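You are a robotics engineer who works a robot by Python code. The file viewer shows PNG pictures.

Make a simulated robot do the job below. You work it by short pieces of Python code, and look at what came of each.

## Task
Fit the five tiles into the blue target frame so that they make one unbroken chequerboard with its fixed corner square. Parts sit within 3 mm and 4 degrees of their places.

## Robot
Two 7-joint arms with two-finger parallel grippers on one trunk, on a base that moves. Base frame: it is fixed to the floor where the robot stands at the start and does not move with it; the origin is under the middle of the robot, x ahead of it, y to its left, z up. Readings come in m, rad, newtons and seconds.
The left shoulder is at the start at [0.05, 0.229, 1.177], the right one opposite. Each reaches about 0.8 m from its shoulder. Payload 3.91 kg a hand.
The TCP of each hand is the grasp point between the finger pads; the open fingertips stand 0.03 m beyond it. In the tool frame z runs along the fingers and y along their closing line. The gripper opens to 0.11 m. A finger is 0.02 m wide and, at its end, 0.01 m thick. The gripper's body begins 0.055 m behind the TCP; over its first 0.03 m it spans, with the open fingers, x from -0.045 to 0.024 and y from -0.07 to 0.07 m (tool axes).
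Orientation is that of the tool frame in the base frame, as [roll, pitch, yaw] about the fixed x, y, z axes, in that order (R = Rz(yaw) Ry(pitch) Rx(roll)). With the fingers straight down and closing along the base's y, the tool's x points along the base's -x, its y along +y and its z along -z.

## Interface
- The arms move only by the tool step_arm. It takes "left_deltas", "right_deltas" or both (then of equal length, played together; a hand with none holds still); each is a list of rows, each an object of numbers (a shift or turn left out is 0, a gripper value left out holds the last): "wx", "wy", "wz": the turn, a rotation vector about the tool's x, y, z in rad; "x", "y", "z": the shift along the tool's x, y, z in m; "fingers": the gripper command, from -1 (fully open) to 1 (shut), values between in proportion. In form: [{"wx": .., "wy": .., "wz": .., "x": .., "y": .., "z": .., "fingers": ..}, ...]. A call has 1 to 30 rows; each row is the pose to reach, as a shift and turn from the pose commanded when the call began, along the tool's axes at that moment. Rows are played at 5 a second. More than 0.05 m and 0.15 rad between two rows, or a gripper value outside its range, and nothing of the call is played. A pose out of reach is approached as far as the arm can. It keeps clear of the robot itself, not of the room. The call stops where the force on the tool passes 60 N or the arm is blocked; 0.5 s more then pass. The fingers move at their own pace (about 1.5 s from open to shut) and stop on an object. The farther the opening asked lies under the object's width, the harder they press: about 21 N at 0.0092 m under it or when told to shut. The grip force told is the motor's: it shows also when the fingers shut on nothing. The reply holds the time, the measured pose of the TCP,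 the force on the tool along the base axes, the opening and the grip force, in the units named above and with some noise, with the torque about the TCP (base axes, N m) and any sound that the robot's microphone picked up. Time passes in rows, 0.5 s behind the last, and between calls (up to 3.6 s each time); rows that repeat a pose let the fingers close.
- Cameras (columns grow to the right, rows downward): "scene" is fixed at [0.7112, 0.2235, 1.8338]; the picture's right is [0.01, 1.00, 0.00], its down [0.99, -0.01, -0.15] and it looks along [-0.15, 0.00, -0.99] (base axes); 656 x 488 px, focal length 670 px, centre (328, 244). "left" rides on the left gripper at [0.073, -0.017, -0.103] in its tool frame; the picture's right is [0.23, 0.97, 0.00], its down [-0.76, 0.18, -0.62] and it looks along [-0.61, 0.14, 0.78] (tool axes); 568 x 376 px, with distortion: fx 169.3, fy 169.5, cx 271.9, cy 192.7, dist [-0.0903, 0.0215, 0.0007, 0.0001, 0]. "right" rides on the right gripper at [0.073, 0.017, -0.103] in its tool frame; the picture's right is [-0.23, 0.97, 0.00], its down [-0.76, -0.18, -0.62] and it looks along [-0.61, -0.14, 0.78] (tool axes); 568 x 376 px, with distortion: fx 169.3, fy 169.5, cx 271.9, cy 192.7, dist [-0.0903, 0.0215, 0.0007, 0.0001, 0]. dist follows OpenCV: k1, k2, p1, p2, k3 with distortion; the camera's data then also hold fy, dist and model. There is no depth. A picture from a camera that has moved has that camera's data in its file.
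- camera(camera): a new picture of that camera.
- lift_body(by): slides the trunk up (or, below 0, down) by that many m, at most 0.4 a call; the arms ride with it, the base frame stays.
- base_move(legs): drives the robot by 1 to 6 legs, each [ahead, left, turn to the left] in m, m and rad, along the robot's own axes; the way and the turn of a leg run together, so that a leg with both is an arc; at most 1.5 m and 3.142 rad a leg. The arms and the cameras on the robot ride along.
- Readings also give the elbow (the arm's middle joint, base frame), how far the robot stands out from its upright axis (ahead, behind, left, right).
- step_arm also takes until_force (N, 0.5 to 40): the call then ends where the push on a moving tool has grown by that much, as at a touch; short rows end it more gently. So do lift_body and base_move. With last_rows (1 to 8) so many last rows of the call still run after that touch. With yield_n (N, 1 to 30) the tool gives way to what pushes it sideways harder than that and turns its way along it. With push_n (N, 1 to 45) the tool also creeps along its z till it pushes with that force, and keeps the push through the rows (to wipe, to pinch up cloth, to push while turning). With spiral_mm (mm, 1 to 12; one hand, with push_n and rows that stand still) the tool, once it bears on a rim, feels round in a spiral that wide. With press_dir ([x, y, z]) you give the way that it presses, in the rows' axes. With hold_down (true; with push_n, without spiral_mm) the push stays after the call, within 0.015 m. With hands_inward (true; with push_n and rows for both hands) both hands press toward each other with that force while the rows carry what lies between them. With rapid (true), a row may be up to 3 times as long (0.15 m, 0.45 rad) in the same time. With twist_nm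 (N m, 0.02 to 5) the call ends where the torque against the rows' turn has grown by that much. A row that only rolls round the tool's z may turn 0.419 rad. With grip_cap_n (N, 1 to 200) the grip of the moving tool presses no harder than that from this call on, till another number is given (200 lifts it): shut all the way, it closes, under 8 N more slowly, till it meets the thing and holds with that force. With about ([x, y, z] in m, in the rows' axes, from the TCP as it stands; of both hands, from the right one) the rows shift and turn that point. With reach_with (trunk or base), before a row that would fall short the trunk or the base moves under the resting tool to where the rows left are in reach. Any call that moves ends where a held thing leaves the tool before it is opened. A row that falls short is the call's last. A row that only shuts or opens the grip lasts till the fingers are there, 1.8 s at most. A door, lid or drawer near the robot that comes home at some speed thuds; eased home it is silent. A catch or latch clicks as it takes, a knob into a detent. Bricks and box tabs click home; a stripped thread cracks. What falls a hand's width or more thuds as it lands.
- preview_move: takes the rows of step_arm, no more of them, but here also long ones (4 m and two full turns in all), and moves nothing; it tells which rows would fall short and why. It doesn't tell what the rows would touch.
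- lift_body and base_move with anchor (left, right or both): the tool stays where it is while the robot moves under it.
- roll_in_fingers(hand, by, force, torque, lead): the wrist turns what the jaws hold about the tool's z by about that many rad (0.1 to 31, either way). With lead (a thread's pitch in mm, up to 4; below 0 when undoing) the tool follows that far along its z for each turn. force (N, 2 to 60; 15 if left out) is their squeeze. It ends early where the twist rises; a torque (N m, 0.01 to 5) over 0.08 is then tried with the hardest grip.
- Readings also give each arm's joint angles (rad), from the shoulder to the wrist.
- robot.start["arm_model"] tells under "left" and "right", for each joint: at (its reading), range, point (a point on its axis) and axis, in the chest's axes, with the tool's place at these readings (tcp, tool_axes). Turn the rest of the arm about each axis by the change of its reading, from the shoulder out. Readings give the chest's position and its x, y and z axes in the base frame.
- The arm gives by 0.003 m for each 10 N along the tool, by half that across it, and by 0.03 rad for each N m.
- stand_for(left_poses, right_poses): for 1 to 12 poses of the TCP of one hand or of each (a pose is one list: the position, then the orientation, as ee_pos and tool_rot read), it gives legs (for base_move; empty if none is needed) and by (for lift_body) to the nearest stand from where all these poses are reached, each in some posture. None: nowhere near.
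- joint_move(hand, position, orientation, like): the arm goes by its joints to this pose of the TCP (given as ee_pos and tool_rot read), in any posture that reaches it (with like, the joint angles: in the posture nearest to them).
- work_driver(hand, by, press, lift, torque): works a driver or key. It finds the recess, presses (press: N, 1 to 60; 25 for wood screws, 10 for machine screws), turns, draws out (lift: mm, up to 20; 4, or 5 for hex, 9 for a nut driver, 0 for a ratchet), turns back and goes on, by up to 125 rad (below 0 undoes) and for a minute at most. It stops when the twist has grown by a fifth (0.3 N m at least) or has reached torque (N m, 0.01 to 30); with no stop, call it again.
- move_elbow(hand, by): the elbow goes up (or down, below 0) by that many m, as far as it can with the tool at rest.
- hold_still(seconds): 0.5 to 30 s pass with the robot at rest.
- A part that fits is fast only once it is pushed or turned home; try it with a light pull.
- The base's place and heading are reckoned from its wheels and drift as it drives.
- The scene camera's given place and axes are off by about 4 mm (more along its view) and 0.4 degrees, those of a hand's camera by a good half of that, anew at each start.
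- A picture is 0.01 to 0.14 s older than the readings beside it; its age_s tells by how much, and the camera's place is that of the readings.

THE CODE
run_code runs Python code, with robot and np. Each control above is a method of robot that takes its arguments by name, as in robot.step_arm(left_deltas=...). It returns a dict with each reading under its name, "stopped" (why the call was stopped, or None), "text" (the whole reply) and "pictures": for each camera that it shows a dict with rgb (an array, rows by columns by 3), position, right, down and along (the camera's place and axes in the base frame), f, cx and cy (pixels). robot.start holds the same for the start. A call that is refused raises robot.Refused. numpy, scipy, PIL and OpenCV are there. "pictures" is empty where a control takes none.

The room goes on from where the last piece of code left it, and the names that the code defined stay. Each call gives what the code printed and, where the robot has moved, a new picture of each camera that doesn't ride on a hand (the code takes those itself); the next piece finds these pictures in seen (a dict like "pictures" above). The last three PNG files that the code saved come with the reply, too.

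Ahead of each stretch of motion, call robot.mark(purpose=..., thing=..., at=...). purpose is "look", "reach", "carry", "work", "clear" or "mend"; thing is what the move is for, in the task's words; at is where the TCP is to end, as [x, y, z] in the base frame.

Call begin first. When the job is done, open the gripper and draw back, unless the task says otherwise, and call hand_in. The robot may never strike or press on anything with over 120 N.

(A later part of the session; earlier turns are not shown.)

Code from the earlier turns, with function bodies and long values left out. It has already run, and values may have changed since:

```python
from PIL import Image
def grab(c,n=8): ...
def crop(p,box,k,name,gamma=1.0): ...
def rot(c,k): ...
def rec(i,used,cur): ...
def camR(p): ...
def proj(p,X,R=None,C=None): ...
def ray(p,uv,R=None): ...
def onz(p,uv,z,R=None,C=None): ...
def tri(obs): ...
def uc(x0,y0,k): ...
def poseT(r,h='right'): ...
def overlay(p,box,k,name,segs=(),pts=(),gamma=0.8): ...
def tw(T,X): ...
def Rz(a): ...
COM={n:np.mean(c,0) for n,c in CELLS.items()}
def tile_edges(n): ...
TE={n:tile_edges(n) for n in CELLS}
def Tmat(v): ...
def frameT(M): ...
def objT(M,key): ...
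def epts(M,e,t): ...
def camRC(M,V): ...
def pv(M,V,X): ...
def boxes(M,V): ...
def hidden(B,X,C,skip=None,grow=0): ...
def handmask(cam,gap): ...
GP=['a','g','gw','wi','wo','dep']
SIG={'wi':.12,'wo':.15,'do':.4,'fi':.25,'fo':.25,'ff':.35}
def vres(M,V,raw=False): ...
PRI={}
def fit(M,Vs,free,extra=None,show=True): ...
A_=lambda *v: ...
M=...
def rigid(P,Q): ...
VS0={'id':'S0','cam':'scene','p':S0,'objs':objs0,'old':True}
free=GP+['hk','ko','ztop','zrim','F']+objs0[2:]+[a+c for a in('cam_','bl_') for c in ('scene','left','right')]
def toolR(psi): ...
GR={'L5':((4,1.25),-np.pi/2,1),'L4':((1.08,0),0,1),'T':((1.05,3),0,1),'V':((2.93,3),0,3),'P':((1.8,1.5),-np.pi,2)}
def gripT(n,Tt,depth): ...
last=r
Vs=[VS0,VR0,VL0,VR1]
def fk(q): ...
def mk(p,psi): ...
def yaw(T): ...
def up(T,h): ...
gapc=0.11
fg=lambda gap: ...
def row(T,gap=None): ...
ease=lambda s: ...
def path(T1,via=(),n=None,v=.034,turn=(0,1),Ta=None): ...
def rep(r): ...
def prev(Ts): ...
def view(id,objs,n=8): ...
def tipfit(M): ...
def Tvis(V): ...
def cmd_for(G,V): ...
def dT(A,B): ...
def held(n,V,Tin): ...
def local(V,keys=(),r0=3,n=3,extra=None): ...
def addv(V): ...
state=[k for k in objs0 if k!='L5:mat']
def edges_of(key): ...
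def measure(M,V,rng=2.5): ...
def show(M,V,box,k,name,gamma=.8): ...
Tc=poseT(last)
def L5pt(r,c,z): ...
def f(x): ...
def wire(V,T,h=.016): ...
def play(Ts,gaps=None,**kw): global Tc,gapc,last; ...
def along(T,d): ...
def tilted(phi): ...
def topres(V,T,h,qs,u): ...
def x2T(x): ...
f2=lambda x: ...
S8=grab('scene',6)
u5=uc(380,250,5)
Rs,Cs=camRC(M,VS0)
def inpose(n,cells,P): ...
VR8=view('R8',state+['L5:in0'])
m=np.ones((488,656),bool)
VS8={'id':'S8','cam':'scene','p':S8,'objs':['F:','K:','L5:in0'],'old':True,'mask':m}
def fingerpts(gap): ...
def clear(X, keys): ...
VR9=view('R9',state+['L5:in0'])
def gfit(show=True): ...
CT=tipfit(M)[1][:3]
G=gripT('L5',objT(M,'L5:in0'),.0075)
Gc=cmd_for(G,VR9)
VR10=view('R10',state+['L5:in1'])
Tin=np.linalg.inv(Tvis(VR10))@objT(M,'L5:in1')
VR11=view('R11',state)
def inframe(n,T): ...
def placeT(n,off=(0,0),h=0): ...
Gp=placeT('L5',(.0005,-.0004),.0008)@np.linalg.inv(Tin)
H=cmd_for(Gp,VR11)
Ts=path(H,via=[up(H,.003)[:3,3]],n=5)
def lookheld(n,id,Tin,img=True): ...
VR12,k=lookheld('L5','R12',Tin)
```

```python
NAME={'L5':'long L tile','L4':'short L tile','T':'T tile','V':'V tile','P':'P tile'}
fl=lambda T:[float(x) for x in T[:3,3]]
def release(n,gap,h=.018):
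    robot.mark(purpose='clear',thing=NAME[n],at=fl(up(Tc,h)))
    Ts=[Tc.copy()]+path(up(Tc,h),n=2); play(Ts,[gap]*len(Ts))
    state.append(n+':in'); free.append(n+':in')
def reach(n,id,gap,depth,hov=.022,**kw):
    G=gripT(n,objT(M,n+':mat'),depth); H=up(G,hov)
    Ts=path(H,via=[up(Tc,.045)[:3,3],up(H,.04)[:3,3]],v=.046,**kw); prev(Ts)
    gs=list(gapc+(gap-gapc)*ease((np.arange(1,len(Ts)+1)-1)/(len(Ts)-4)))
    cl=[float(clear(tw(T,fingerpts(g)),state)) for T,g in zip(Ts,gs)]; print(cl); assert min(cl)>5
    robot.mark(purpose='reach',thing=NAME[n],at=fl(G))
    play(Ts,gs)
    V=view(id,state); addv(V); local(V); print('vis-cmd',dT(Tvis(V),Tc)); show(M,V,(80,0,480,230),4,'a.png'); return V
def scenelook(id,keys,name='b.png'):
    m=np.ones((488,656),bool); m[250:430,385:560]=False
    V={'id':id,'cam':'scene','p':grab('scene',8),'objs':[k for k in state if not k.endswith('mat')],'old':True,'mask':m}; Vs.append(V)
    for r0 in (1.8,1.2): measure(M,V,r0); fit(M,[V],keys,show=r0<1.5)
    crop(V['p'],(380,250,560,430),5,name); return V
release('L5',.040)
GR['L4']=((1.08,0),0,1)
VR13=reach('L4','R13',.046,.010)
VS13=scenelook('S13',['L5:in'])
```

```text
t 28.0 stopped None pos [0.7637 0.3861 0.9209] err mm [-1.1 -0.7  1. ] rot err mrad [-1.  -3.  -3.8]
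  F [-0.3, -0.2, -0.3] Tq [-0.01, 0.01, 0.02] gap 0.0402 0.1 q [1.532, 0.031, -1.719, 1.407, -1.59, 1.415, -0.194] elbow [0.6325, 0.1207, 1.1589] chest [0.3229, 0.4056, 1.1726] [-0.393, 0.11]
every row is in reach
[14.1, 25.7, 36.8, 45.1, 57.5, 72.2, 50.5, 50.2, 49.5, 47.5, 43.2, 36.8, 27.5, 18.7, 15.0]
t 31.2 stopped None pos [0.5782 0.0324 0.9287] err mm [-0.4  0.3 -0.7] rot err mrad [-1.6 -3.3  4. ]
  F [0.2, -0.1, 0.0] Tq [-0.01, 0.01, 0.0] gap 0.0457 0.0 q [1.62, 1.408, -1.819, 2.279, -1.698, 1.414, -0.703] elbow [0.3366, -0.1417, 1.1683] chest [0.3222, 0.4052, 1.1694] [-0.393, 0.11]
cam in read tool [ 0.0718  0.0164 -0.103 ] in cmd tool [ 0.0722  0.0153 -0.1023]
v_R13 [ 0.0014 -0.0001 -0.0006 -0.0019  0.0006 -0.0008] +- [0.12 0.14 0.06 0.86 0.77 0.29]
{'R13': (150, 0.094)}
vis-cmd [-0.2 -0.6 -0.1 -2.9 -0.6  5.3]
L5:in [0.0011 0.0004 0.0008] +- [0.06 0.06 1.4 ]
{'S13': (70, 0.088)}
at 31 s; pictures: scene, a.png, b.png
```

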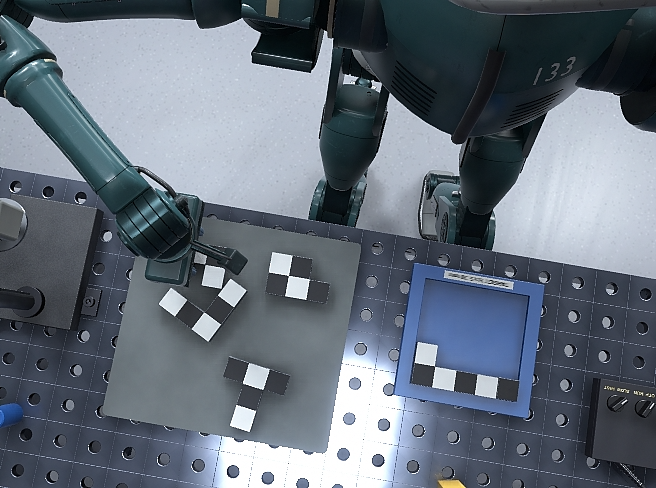

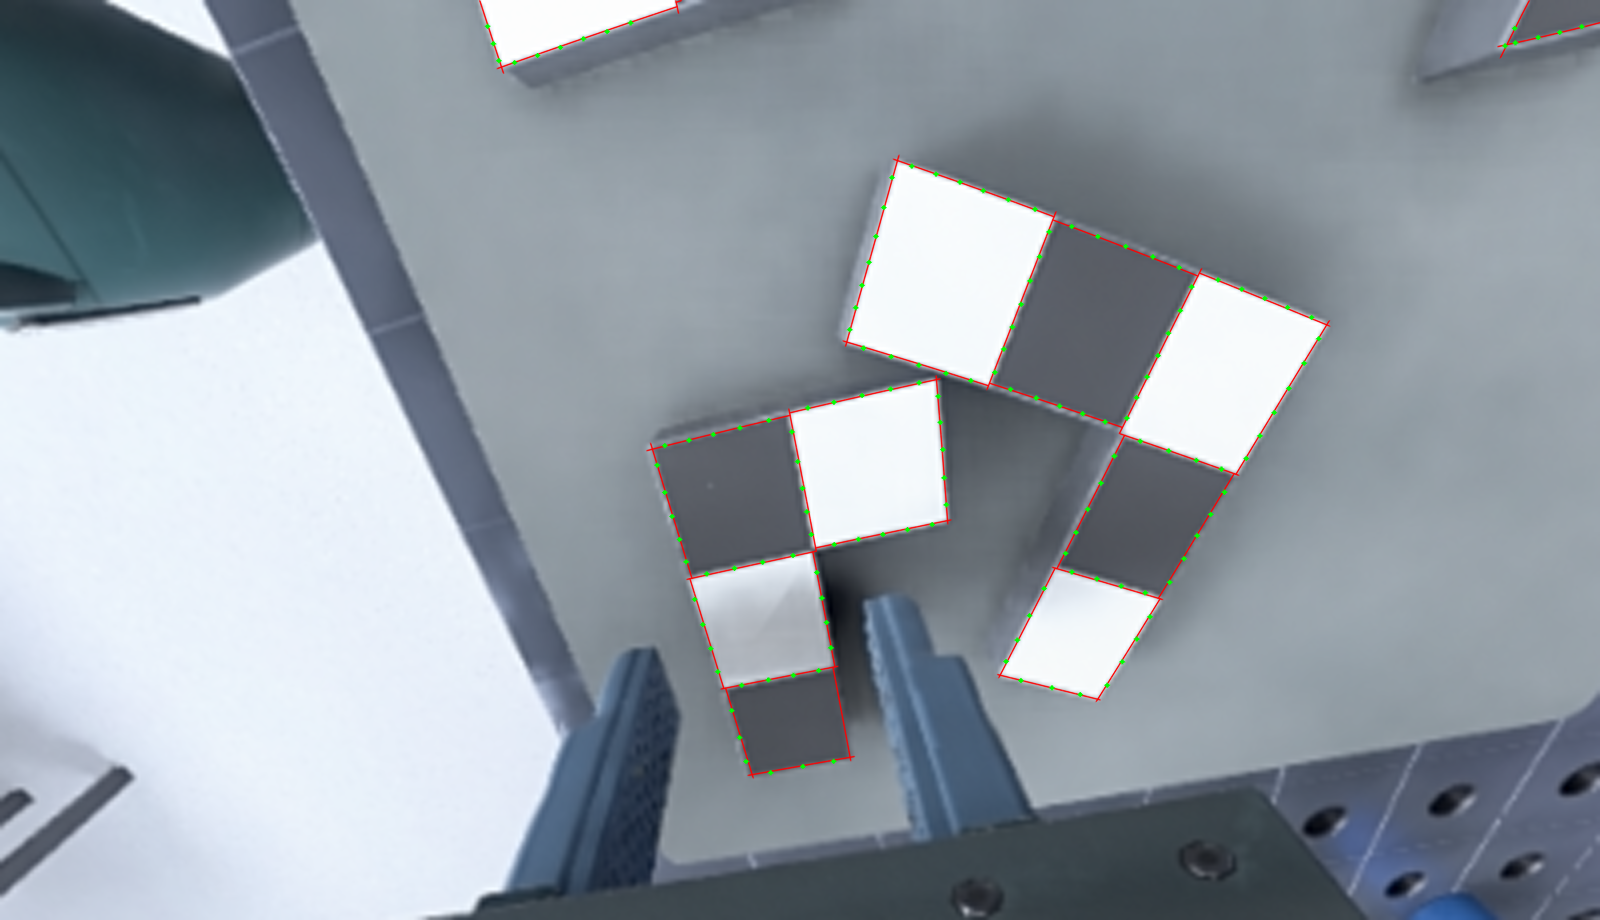

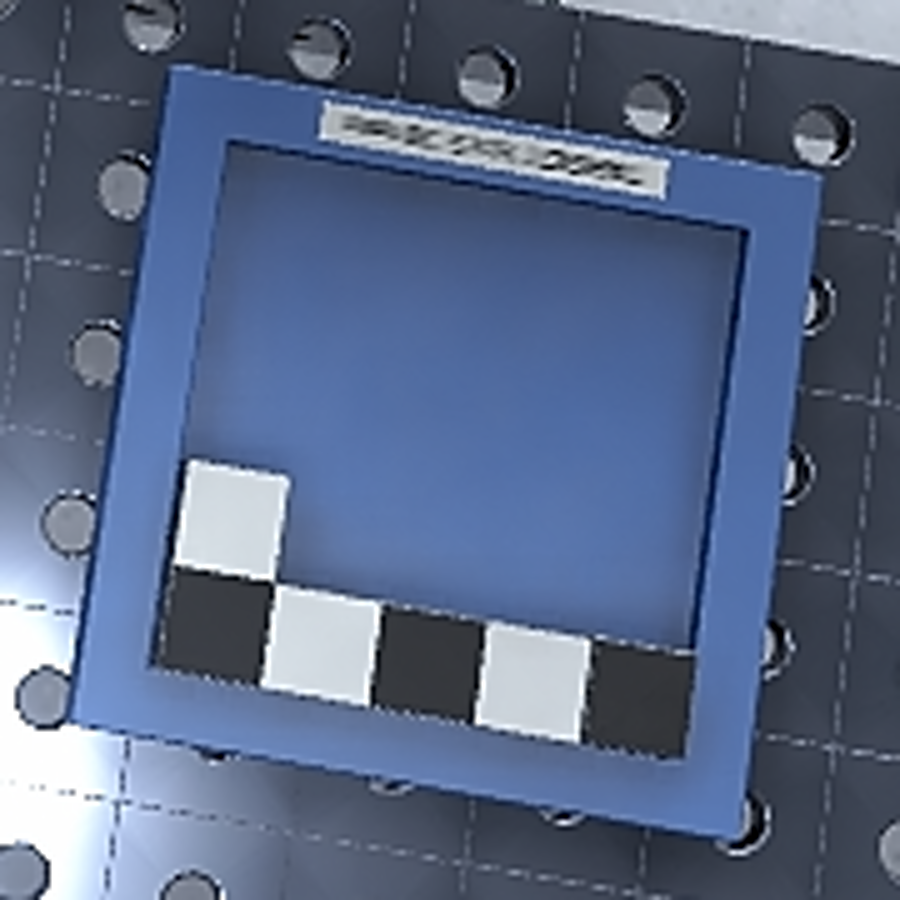

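```python
def grasp(n,V,id,depth,gaps):
    G=gripT(n,objT(M,n+':mat'),depth); Gc=cmd_for(G,V)
    play(path(Gc,n=3)+[Gc],list(gaps)+[0])
    state.remove(n+':mat'); k=n+':mat2'; M[k]=M[n+':mat'].copy(); free.append(k)
    W=view(id,state+[k]); addv(W); local(W,[k]); print('vis-cmd',dT(Tvis(W),Tc))
    Tin=np.linalg.inv(Tvis(W))@objT(M,k); print('grip vs plan',dT(np.linalg.inv(Tin),gripT(n,np.eye(4),depth)))
    show(M,W,(80,0,480,230),4,'a.png'); return W,Tin
gfit(); CT=tipfit(M)[1][:3]
VR14,Tin=grasp('L4',VR13,'R14',.0105,[.044,.04,.038])
```

```text
{'a': array([0.03]), 'g': array([0.0012]), 'gw': array([0.0008]), 'wi': array([0.0759]), 'wo': array([0.0949]), 'dep': array([0.0076]), 'hk': array([0.0083]), 'ztop': array([0.8876]), 'zrim': array([0.8726]), 'F': array([ 0.7079,  0.421 , -0.1913]), 'cam_right': array([-0.0003,  0.0018, -0.0032, -0.0014, -0.0012,  0.0024])}
t 32.7 stopped None pos [0.5786 0.0335 0.9076] err mm [-0.1  0.9  0.7] rot err mrad [ 1.7 -3.  -2.6]
  F [0.9, -0.1, 0.5] Tq [0.01, -0.02, -0.02] gap 0.0286 21.3 q [1.566, 1.395, -1.845, 2.26, -1.747, 1.351, -0.686] elbow [0.3413, -0.1373, 1.1667] chest [0.3222, 0.4052, 1.1694] [-0.393, 0.11]
cam in read tool [ 0.0715  0.0159 -0.1015] in cmd tool [ 0.0721  0.0156 -0.1024]
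v_R14 [ 0.0008 -0.0001 -0.0002 -0.0026  0.0007 -0.0008] +- [0.1  0.1  0.06 0.75 0.77 0.31]
L4:mat2 [ 0.5868  0.0407 -1.767 ] +- [0.04 0.05 1.46]
{'R14': (148, 0.066)}
vis-cmd [-1.   0.1  0.2  2.4 -1.1 -1.6]
grip vs plan [-0.4  0.1  0.  -0.4  5.3 -1.6]
at 33 s; pictures: scene, a.png
```

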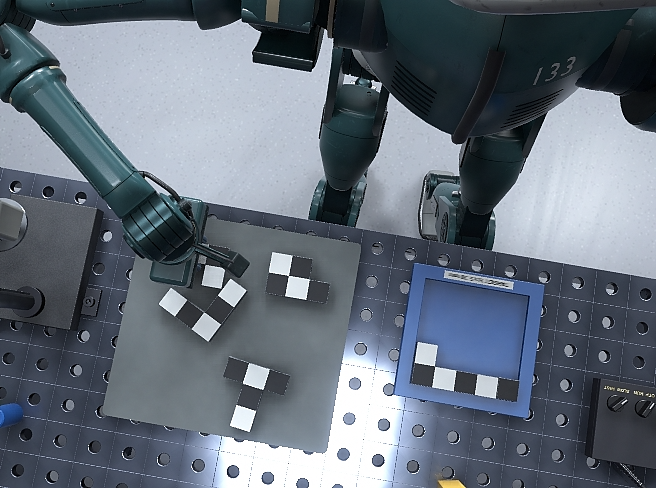

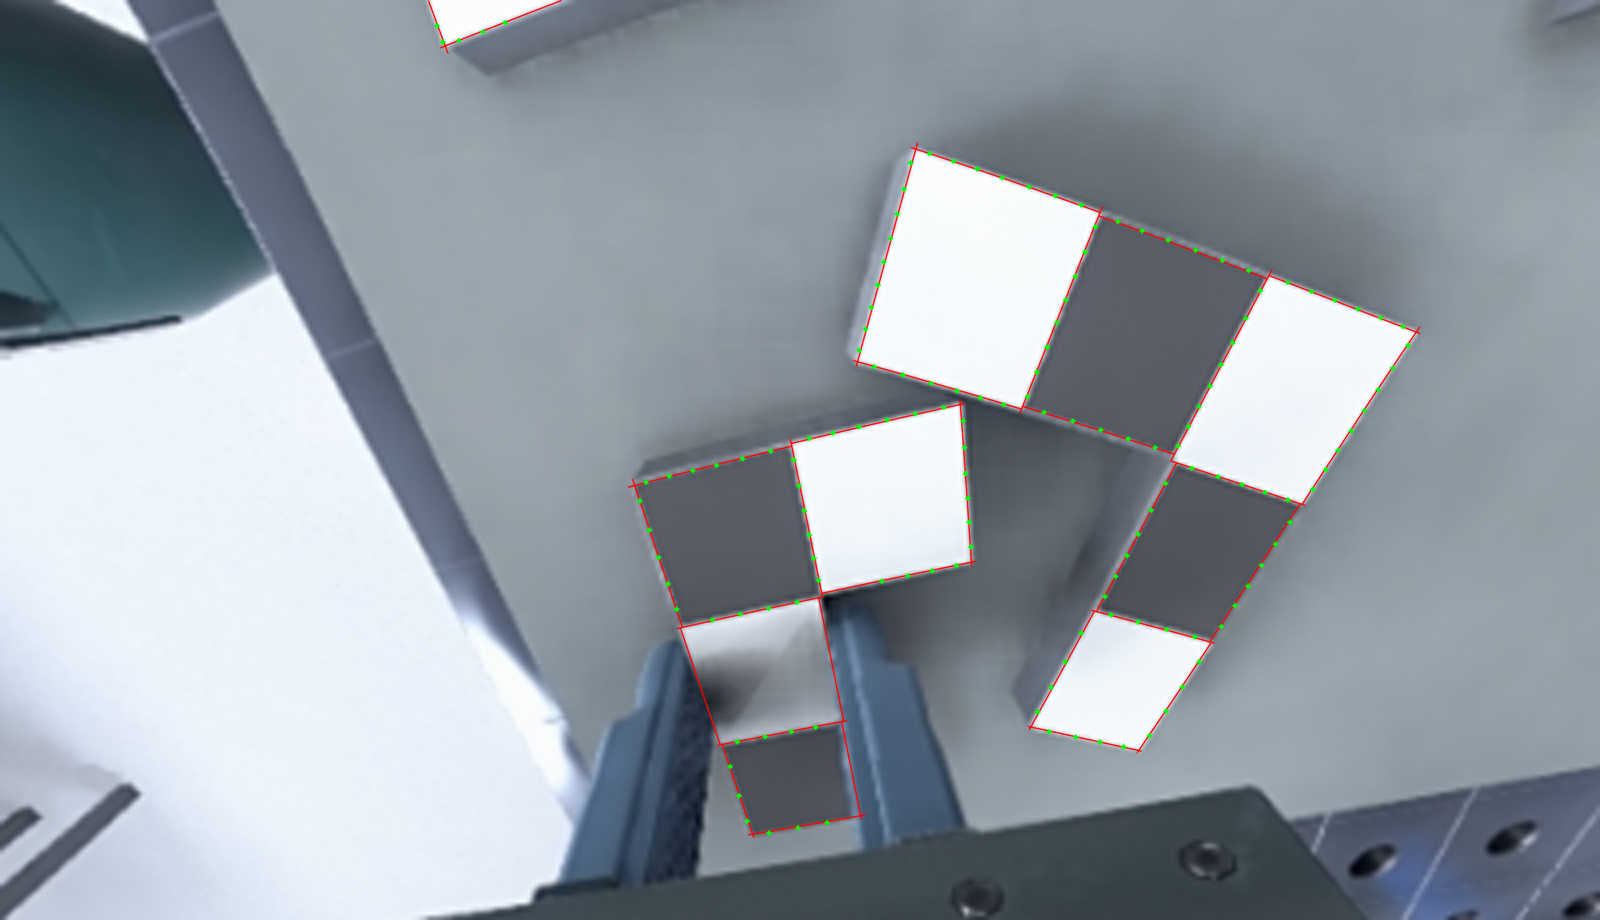

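```python
def tilepts(n):
    P=[]
    for c,d,inner,w in TE[n]:
        if not inner:
            for t in np.linspace(-.475,.475,6): P.append(np.r_[c*.03+d*.01425+t*.03*np.array([-d[1],d[0]]),-.0152])
    return np.array(P)
def carry(n,Tin,id,off,hov=.021,l0=.034,l1=.016,turn=(.12,.92),nrows=None):
    Gp=placeT(n,off)@np.linalg.inv(Tin); H=up(Gp,hov); H[:3,3]-=[-.0013,0,.001]
    Ts=path(H,via=[up(Tc,l0)[:3,3],up(Tc,l0)[:3,3]*.85+.15*up(H,l1)[:3,3],up(H,l1)[:3,3]],turn=turn,n=nrows); prev(Ts)
    cl=[float(clear(tw(T@Tin,tilepts(n)),state)) for T in Ts]; print(cl); assert min(cl[4:])>4
    robot.mark(purpose='carry',thing=NAME[n],at=fl(Gp))
    play(Ts,[0]*len(Ts))
    return lookheld(n,id,Tin)
VR15,k=carry('L4',Tin,'R15',(-.0003,-.0004))
```

```text
every row is in reach
[1.9, 1.7, 0.3, 10.5, 17.8, 18.3, 18.0, 17.8, 17.5, 17.2, 16.9, 16.6, 16.3, 16.1, 30.3, 29.0, 27.7, 23.8, 16.0, 13.5, 10.4, 7.1, 5.5]
t 37.6 stopped None pos [0.6699 0.3676 0.921 ] err mm [-0.1  0.4  0.6] rot err mrad [ 6.8 -1.7 -2.7]
  F [-0.8, 0.7, -0.6] Tq [0.01, 0.03, 0.01] gap 0.0281 20.7 q [1.555, 0.188, -1.754, 1.848, -1.632, 1.389, -1.475] elbow [0.6221, 0.0727, 1.1668] chest [0.3209, 0.4061, 1.1734] [-0.393, 0.11]
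cam in read tool [ 0.0731  0.0159 -0.1031] in cmd tool [ 0.0732  0.0157 -0.1038]
v_R15 [-0.0006 -0.0001 -0.0011 -0.0008  0.001  -0.0002] +- [0.12 0.09 0.05 0.22 0.7  0.24]
L4:R15 [ 0.6607  0.375   0.9014 -0.1994  0.0017  0.0025] +- [0.1  0.08 0.18 2.14 6.46 4.38]
{'R15': (213, 0.13)}
vis-cmd [-1.6 -1.2  0.7  4.9 -1.3 -2.2]
in hand change [-0.2 -0.1  0.3  3.3  2.8  5.9]
tile vs place [-0.1 -1.6 20.5  1.7  2.5 -8.1]  by grip [-0.3 -1.5 20.8  5.  -0.3 -2.2]
at 38 s; pictures: scene, a.png, b.png
```

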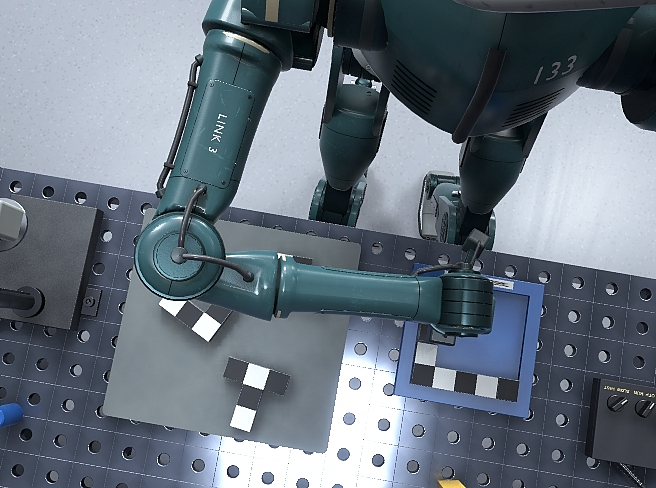

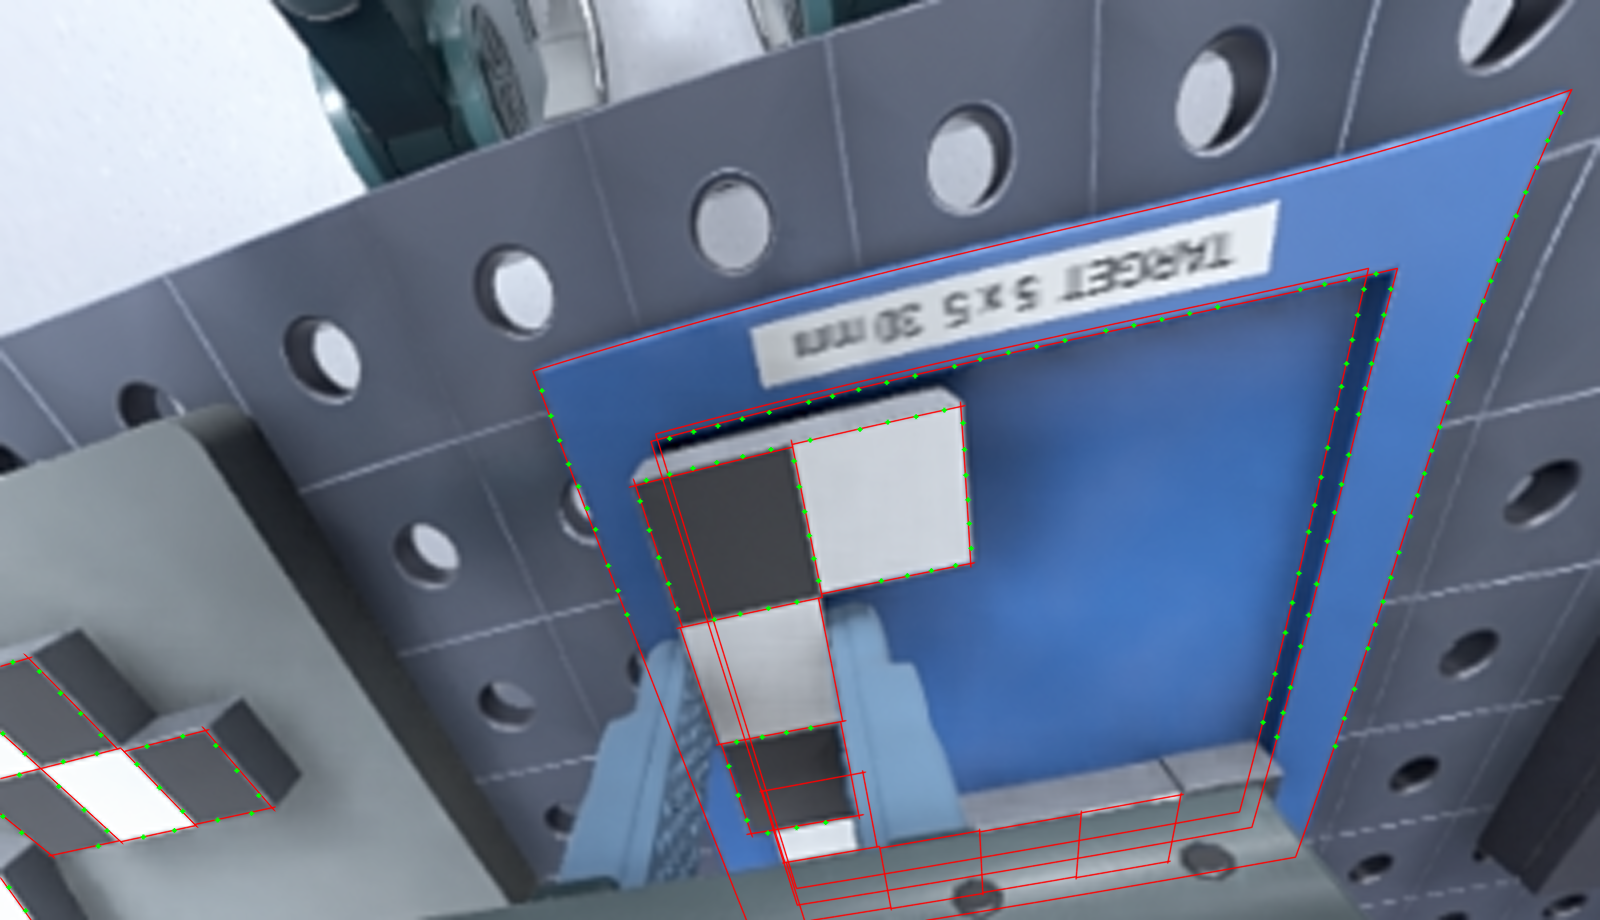

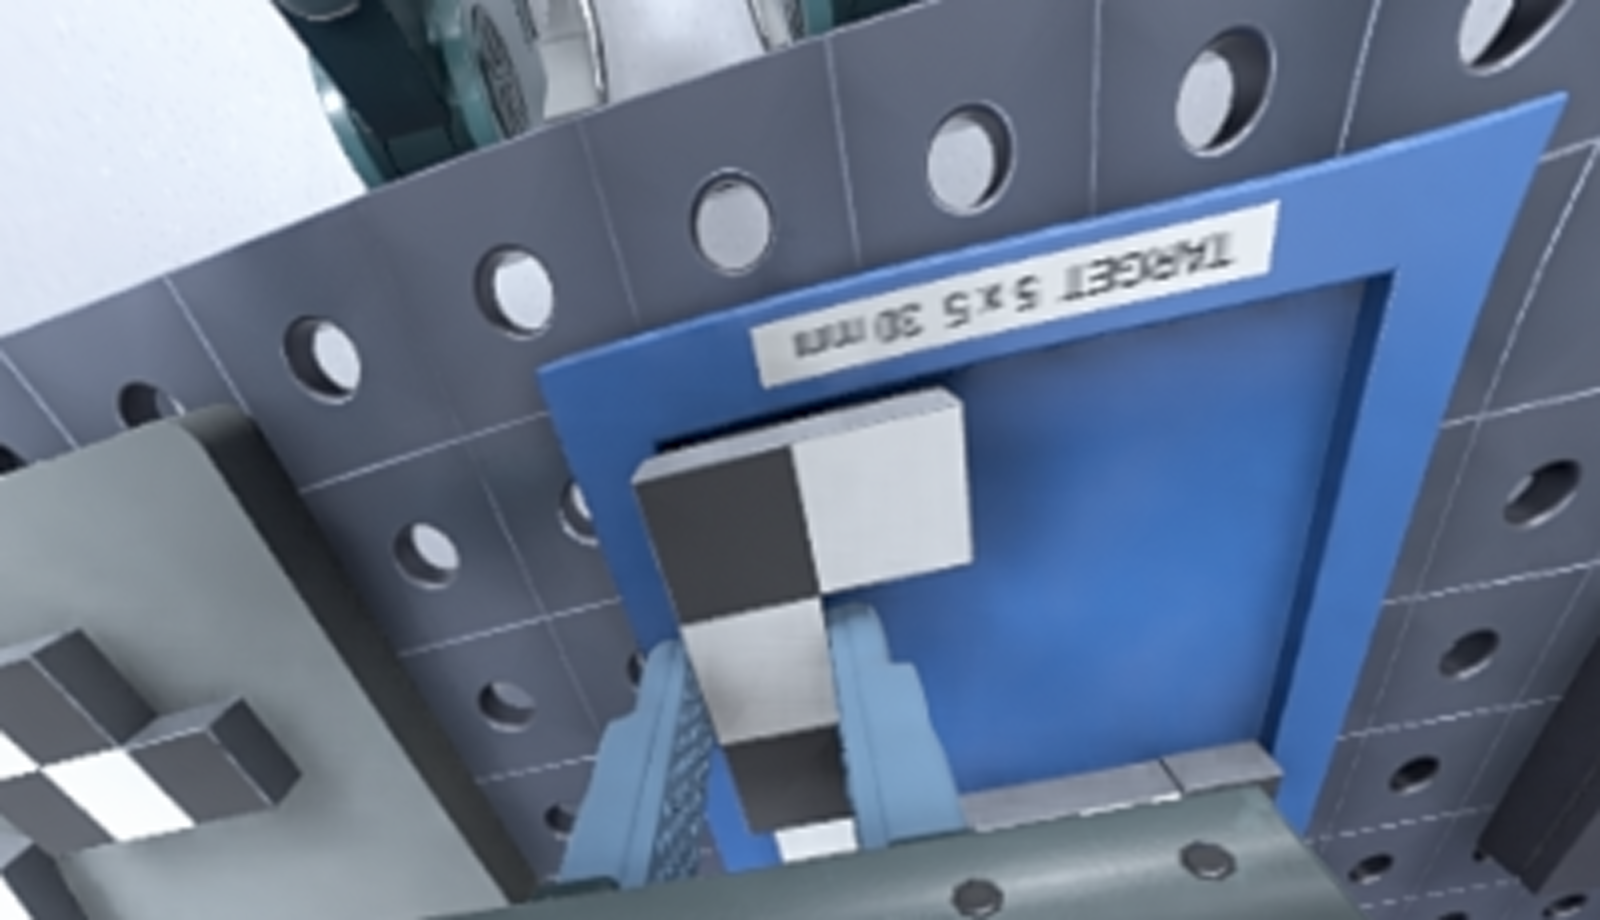

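```python
def lower(n,V,k,Tin,id,off,h):
    Ta=objT(M,k); Tb=Tvis(V)@Tin; P=placeT(n,off,h)
    pos=(Ta[:3,3]+Tb[:3,3])/2; ang=(np.arctan2(Ta[1,0],Ta[0,0])+np.arctan2(Tb[1,0],Tb[0,0]))/2
    Q=Rz(M['F'][2]-ang); H=np.eye(4); H[:3,:3]=Q@Tc[:3,:3]; H[:3,3]=Q@(Tc[:3,3]-pos)+P[:3,3]
    print('step',dT(H,Tc)); v=H[:3,3].copy(); v[2]=Tc[2,3]-.003
    Ts=path(H,via=[v,(v+H[:3,3])/2],n=5,turn=(0,.4))
    play(Ts,[0]*len(Ts),until_force=4)
    return lookheld(n,id,Tin)
VR16,k=lower('L4',VR15,k,Tin,'R16',(-.0001,-.0002),.0032)
```

```text
step [  0.4   1.4 -17.4   0.   -0.    5.2]
t 39.0 stopped None pos [0.6706 0.3678 0.9047] err mm [ 0.2 -0.8  1.7] rot err mrad [-1.6 -2.1 -0.9]
  F [0.5, -0.6, -0.4] Tq [0.01, 0.02, -0.02] gap 0.0281 21.0 q [1.529, 0.169, -1.782, 1.824, -1.663, 1.374, -1.482] elbow [0.6241, 0.0789, 1.1563] chest [0.3209, 0.4062, 1.1734] [-0.393, 0.11]
cam in read tool [ 0.0737  0.0169 -0.1027] in cmd tool [ 0.0736  0.0163 -0.1042]
v_R16 [-0.0003  0.0009 -0.0012 -0.0008 -0.0012  0.0012] +- [0.09 0.08 0.04 0.18 0.59 0.21]
L4:R16 [ 0.6611  0.3773  0.8848 -0.1869 -0.0068  0.0004] +- [0.09 0.07 0.17 2.07 5.87 4.25]
{'R16': (239, 0.132)}
vis-cmd [-1.4 -0.2  1.4 -4.1 -1.4  1.5]
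in hand change [ 0.  -0.   0.   3.1  2.5  2.4]
tile vs place [-0.2  0.7  3.9 -6.8  0.4  4.3]  by grip [-0.2  0.7  3.9 -3.8 -2.2  6.7]
at 39 s; pictures: scene, a.png, b.png
```

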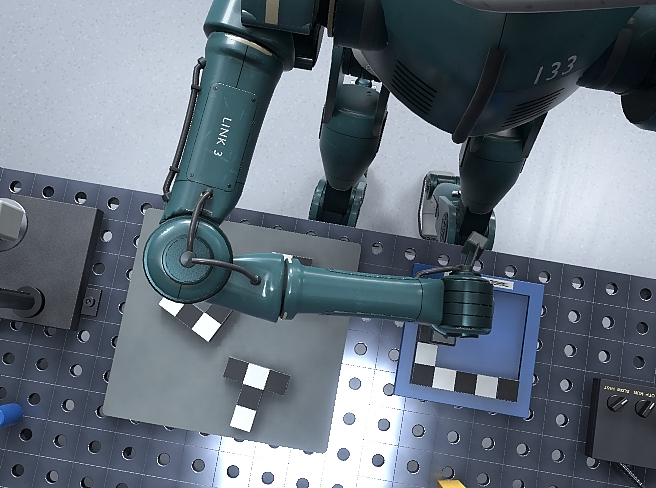

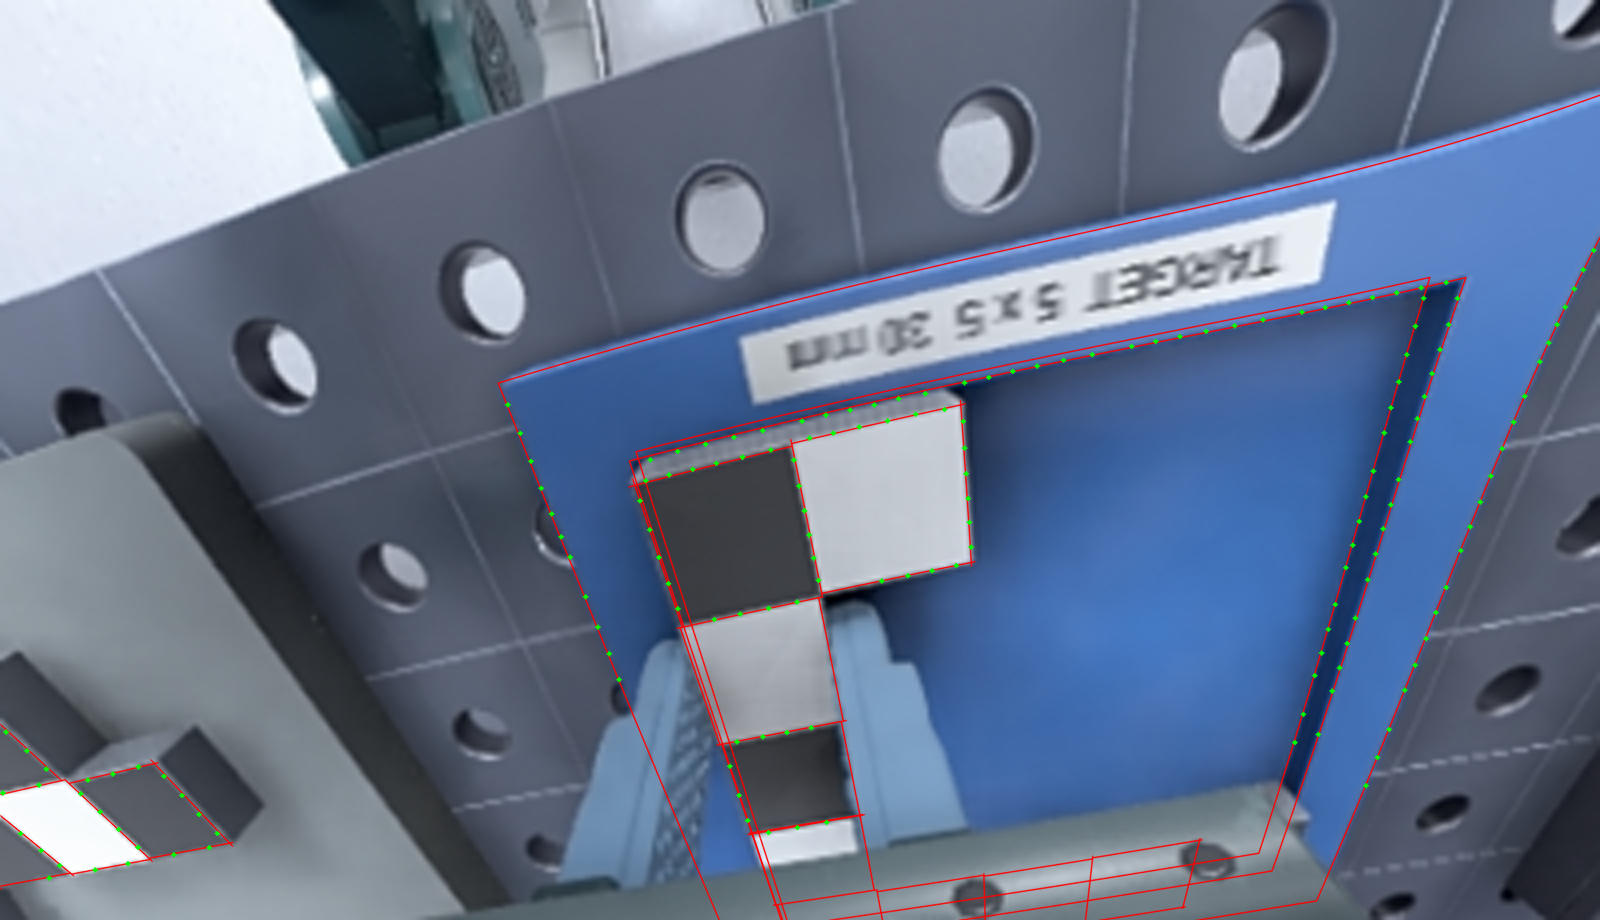

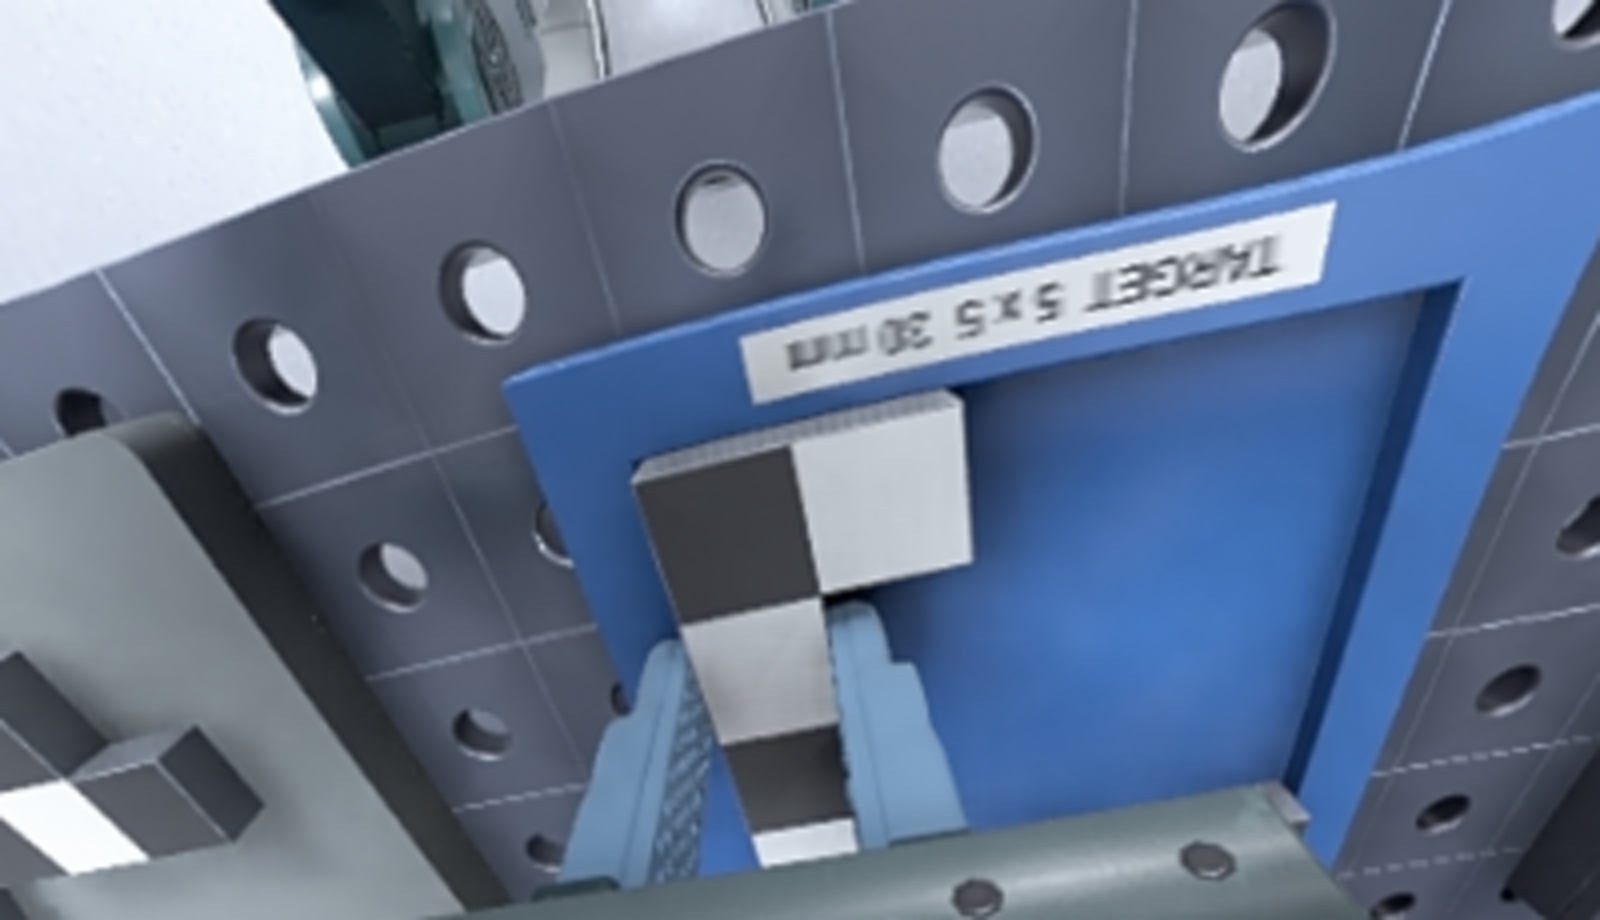

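```python
def release(n,gap,h=.02,nudge=None):
    T=Tc.copy(); Ts=[]; gs=[]
    if nudge is not None:
        T[:3,3]+=Rz(M['F'][2])@np.array(nudge); Ts=[T]; gs=[0]
    robot.mark(purpose='clear',thing=NAME[n],at=fl(up(T,h)))
    Ts+=[T]+path(up(T,h),n=2,Ta=T); gs+=[gap]*3; play(Ts,gs)
    state.append(n+':in'); free.append(n+':in')
release('L4',.040,nudge=[0,-.001,-.001])
VR17=reach('T','R17',.046,.0105)
VS17=scenelook('S17',['L4:in','L5:in'])
```

```text
t 40.4 stopped None pos [0.6701 0.3683 0.9223] err mm [-0.1  0.7  0.3] rot err mrad [-1.6 -2.1 -0.9]
  F [0.0, -0.1, 0.4] Tq [0.01, 0.0, 0.01] gap 0.0399 0.1 q [1.559, 0.18, -1.751, 1.841, -1.627, 1.4, -1.48] elbow [0.6195, 0.0784, 1.1677] chest [0.3209, 0.4062, 1.1733] [-0.393, 0.11]
every row is in reach
[17.7, 32.9, 46.0, 60.3, 72.8, 58.6, 48.5, 42.8, 32.1, 19.4, 14.1]
t 43.3 stopped None pos [0.7829 0.1083 0.9307] err mm [ 0.4 -0.1  1.6] rot err mrad [-0.3  1.1 -2.8]
  F [-0.3, 0.1, -0.1] Tq [0.01, 0.03, -0.03] gap 0.0463 0.0 q [1.585, 0.695, -1.744, 1.555, -1.557, 1.408, -2.161] elbow [0.5361, -0.0557, 1.1722] chest [0.3209, 0.406, 1.168] [-0.393, 0.11]
cam in read tool [ 0.0751  0.0172 -0.1013] in cmd tool [ 0.0745  0.0175 -0.103 ]
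v_R17 [ 0.0006 -0.0005 -0.0006 -0.0007 -0.0004  0.0021] +- [0.12 0.07 0.04 0.44 0.7  0.22]
{'R17': (153, 0.112)}
vis-cmd [-1.5 -0.   0.5 -2.8  1.8 -0.4]
L4:in [-0.0001 -0.0006  0.0019] +- [0.07 0.08 2.95]
L5:in [0.0011 0.0004 0.    ] +- [0.06 0.06 1.42]
{'S17': (84, 0.072)}
at 43 s; pictures: scene, a.png, b.png
```

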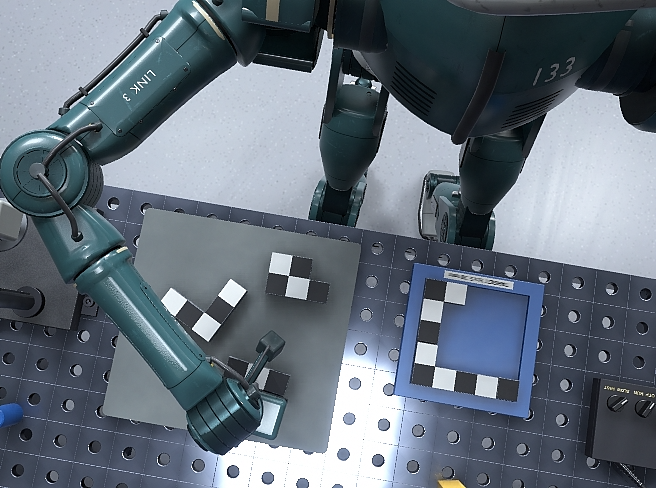

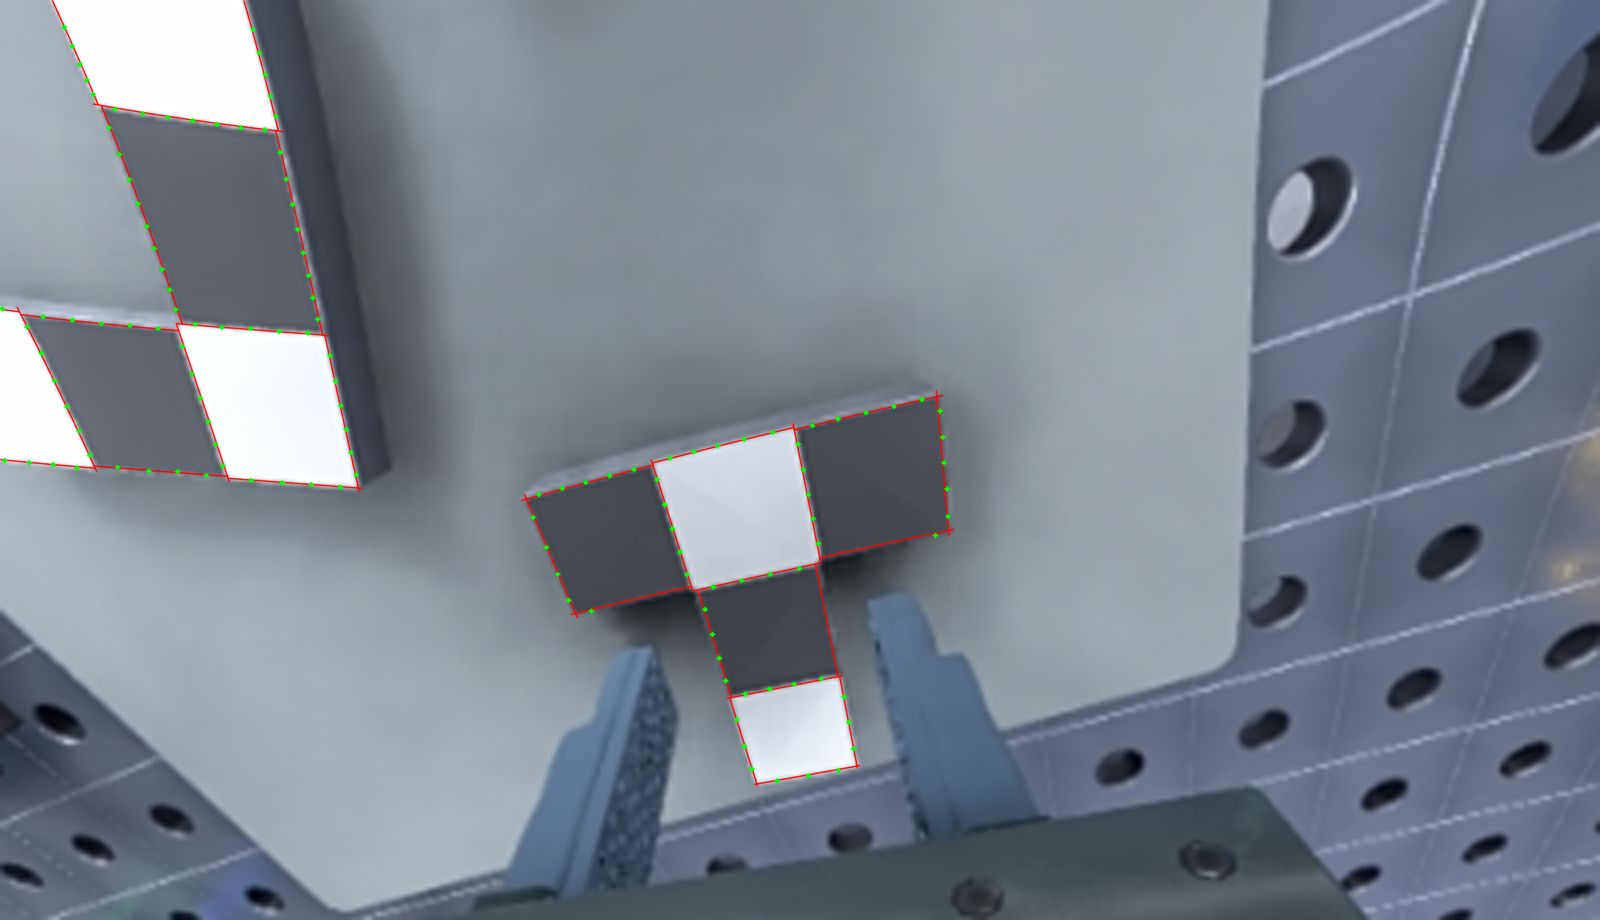

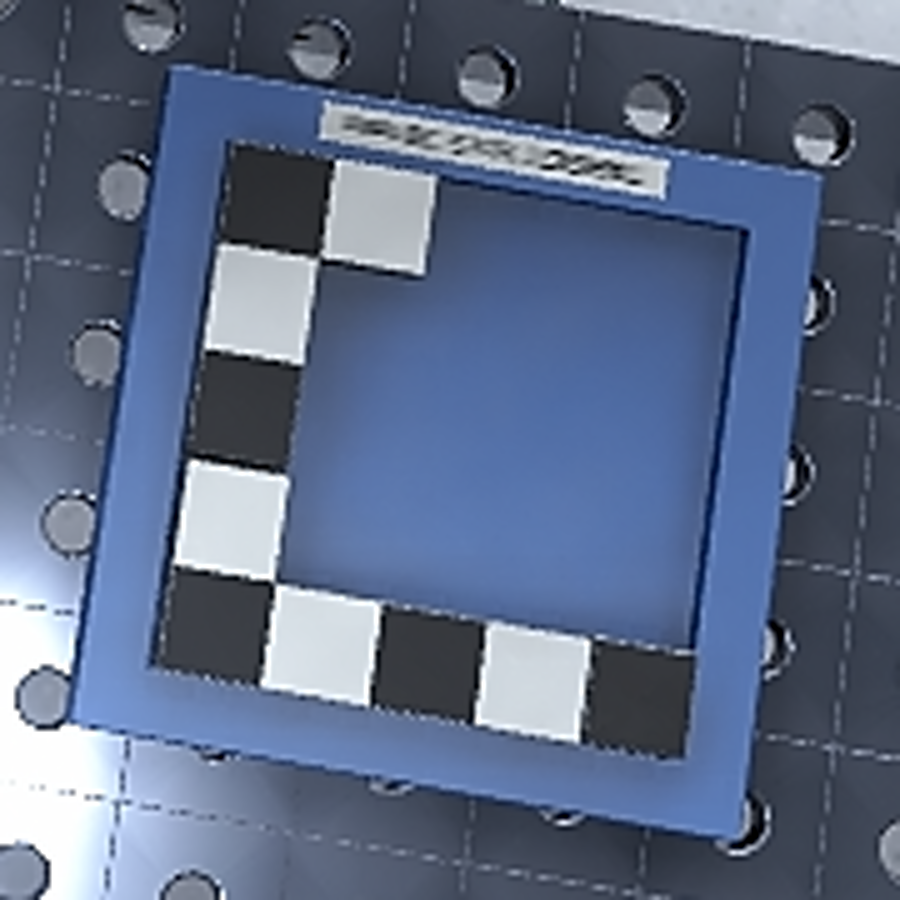

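```python
VR18,Tin=grasp('T',VR17,'R18',.012,[.044,.04,.038])
assert abs(last['right_finger_gap']-.0283)<.001 and abs(Tin[2,3]-.018)<.0015
VR19,k=carry('T',Tin,'R19',(-.0004,0),l0=.024,l1=.016)
```

```text
t 44.7 stopped None pos [0.7841 0.1099 0.9072] err mm [0.1 1.5 2.2] rot err mrad [ 0.6 -2.5 -6.2]
  F [0.1, -0.1, 0.5] Tq [0.02, -0.03, -0.04] gap 0.0284 21.1 q [1.539, 0.686, -1.754, 1.532, -1.585, 1.361, -2.168] elbow [0.5358, -0.056, 1.1566] chest [0.3209, 0.406, 1.168] [-0.389, 0.114]
cam in read tool [ 0.072   0.0151 -0.101 ] in cmd tool [ 0.0725  0.0169 -0.1031]
v_R18 [-0.0003  0.0007 -0.0002 -0.0005  0.0004  0.003 ] +- [0.14 0.09 0.1  0.7  0.71 0.48]
T:mat2 [ 0.7699  0.1131 -0.3131] +- [0.08 0.06 1.28]
{'R18': (162, 0.088)}
vis-cmd [-0.6  0.2  1.   0.6  0.4 -2.5]
grip vs plan [ 0.7 -0.1  0.5  3.7 -0.2 -4.8]
every row is in reach
[37.5, 38.6, 44.4, 55.7, 69.5, 63.4, 50.7, 34.5, 23.1, 18.4, 18.8, 18.6, 18.0, 16.6, 14.6, 11.6, 7.9, 5.8]
t 48.6 stopped None pos [0.6868 0.4569 0.9211] err mm [-0.5  1.2  1.7] rot err mrad [ 0.6 -1.9 -5.6]
  F [0.6, -0.7, -0.8] Tq [0.0, -0.02, -0.01] gap 0.0283 20.6 q [1.532, -0.103, -1.719, 1.557, -1.611, 1.422, -1.471] elbow [0.6348, 0.1631, 1.1564] chest [0.321, 0.406, 1.1685] [-0.389, 0.114]
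cam in read tool [ 0.0733  0.0162 -0.1011] in cmd tool [ 0.0741  0.0175 -0.1027]
v_R19 [ 0.      0.0001  0.0003 -0.0004 -0.0015  0.0023] +- [0.12 0.05 0.07 0.2  0.69 0.26]
T:R19 [ 0.6722  0.4588  0.9023 -0.1971 -0.0037  0.0024] +- [0.09 0.06 0.17 1.34 5.04 2.44]
{'R19': (218, 0.108)}
vis-cmd [-1.2  0.2  1.3 -0.8 -3.5 -2.7]
in hand change [-0.1 -0.  -0.   3.6  5.9  3.2]
tile vs place [-0.2  0.2 21.3 -3.7  2.4 -5.9]  by grip [-0.3  0.3 21.3 -0.1 -3.6 -2.7]
at 49 s; pictures: scene, a.png, b.png
```

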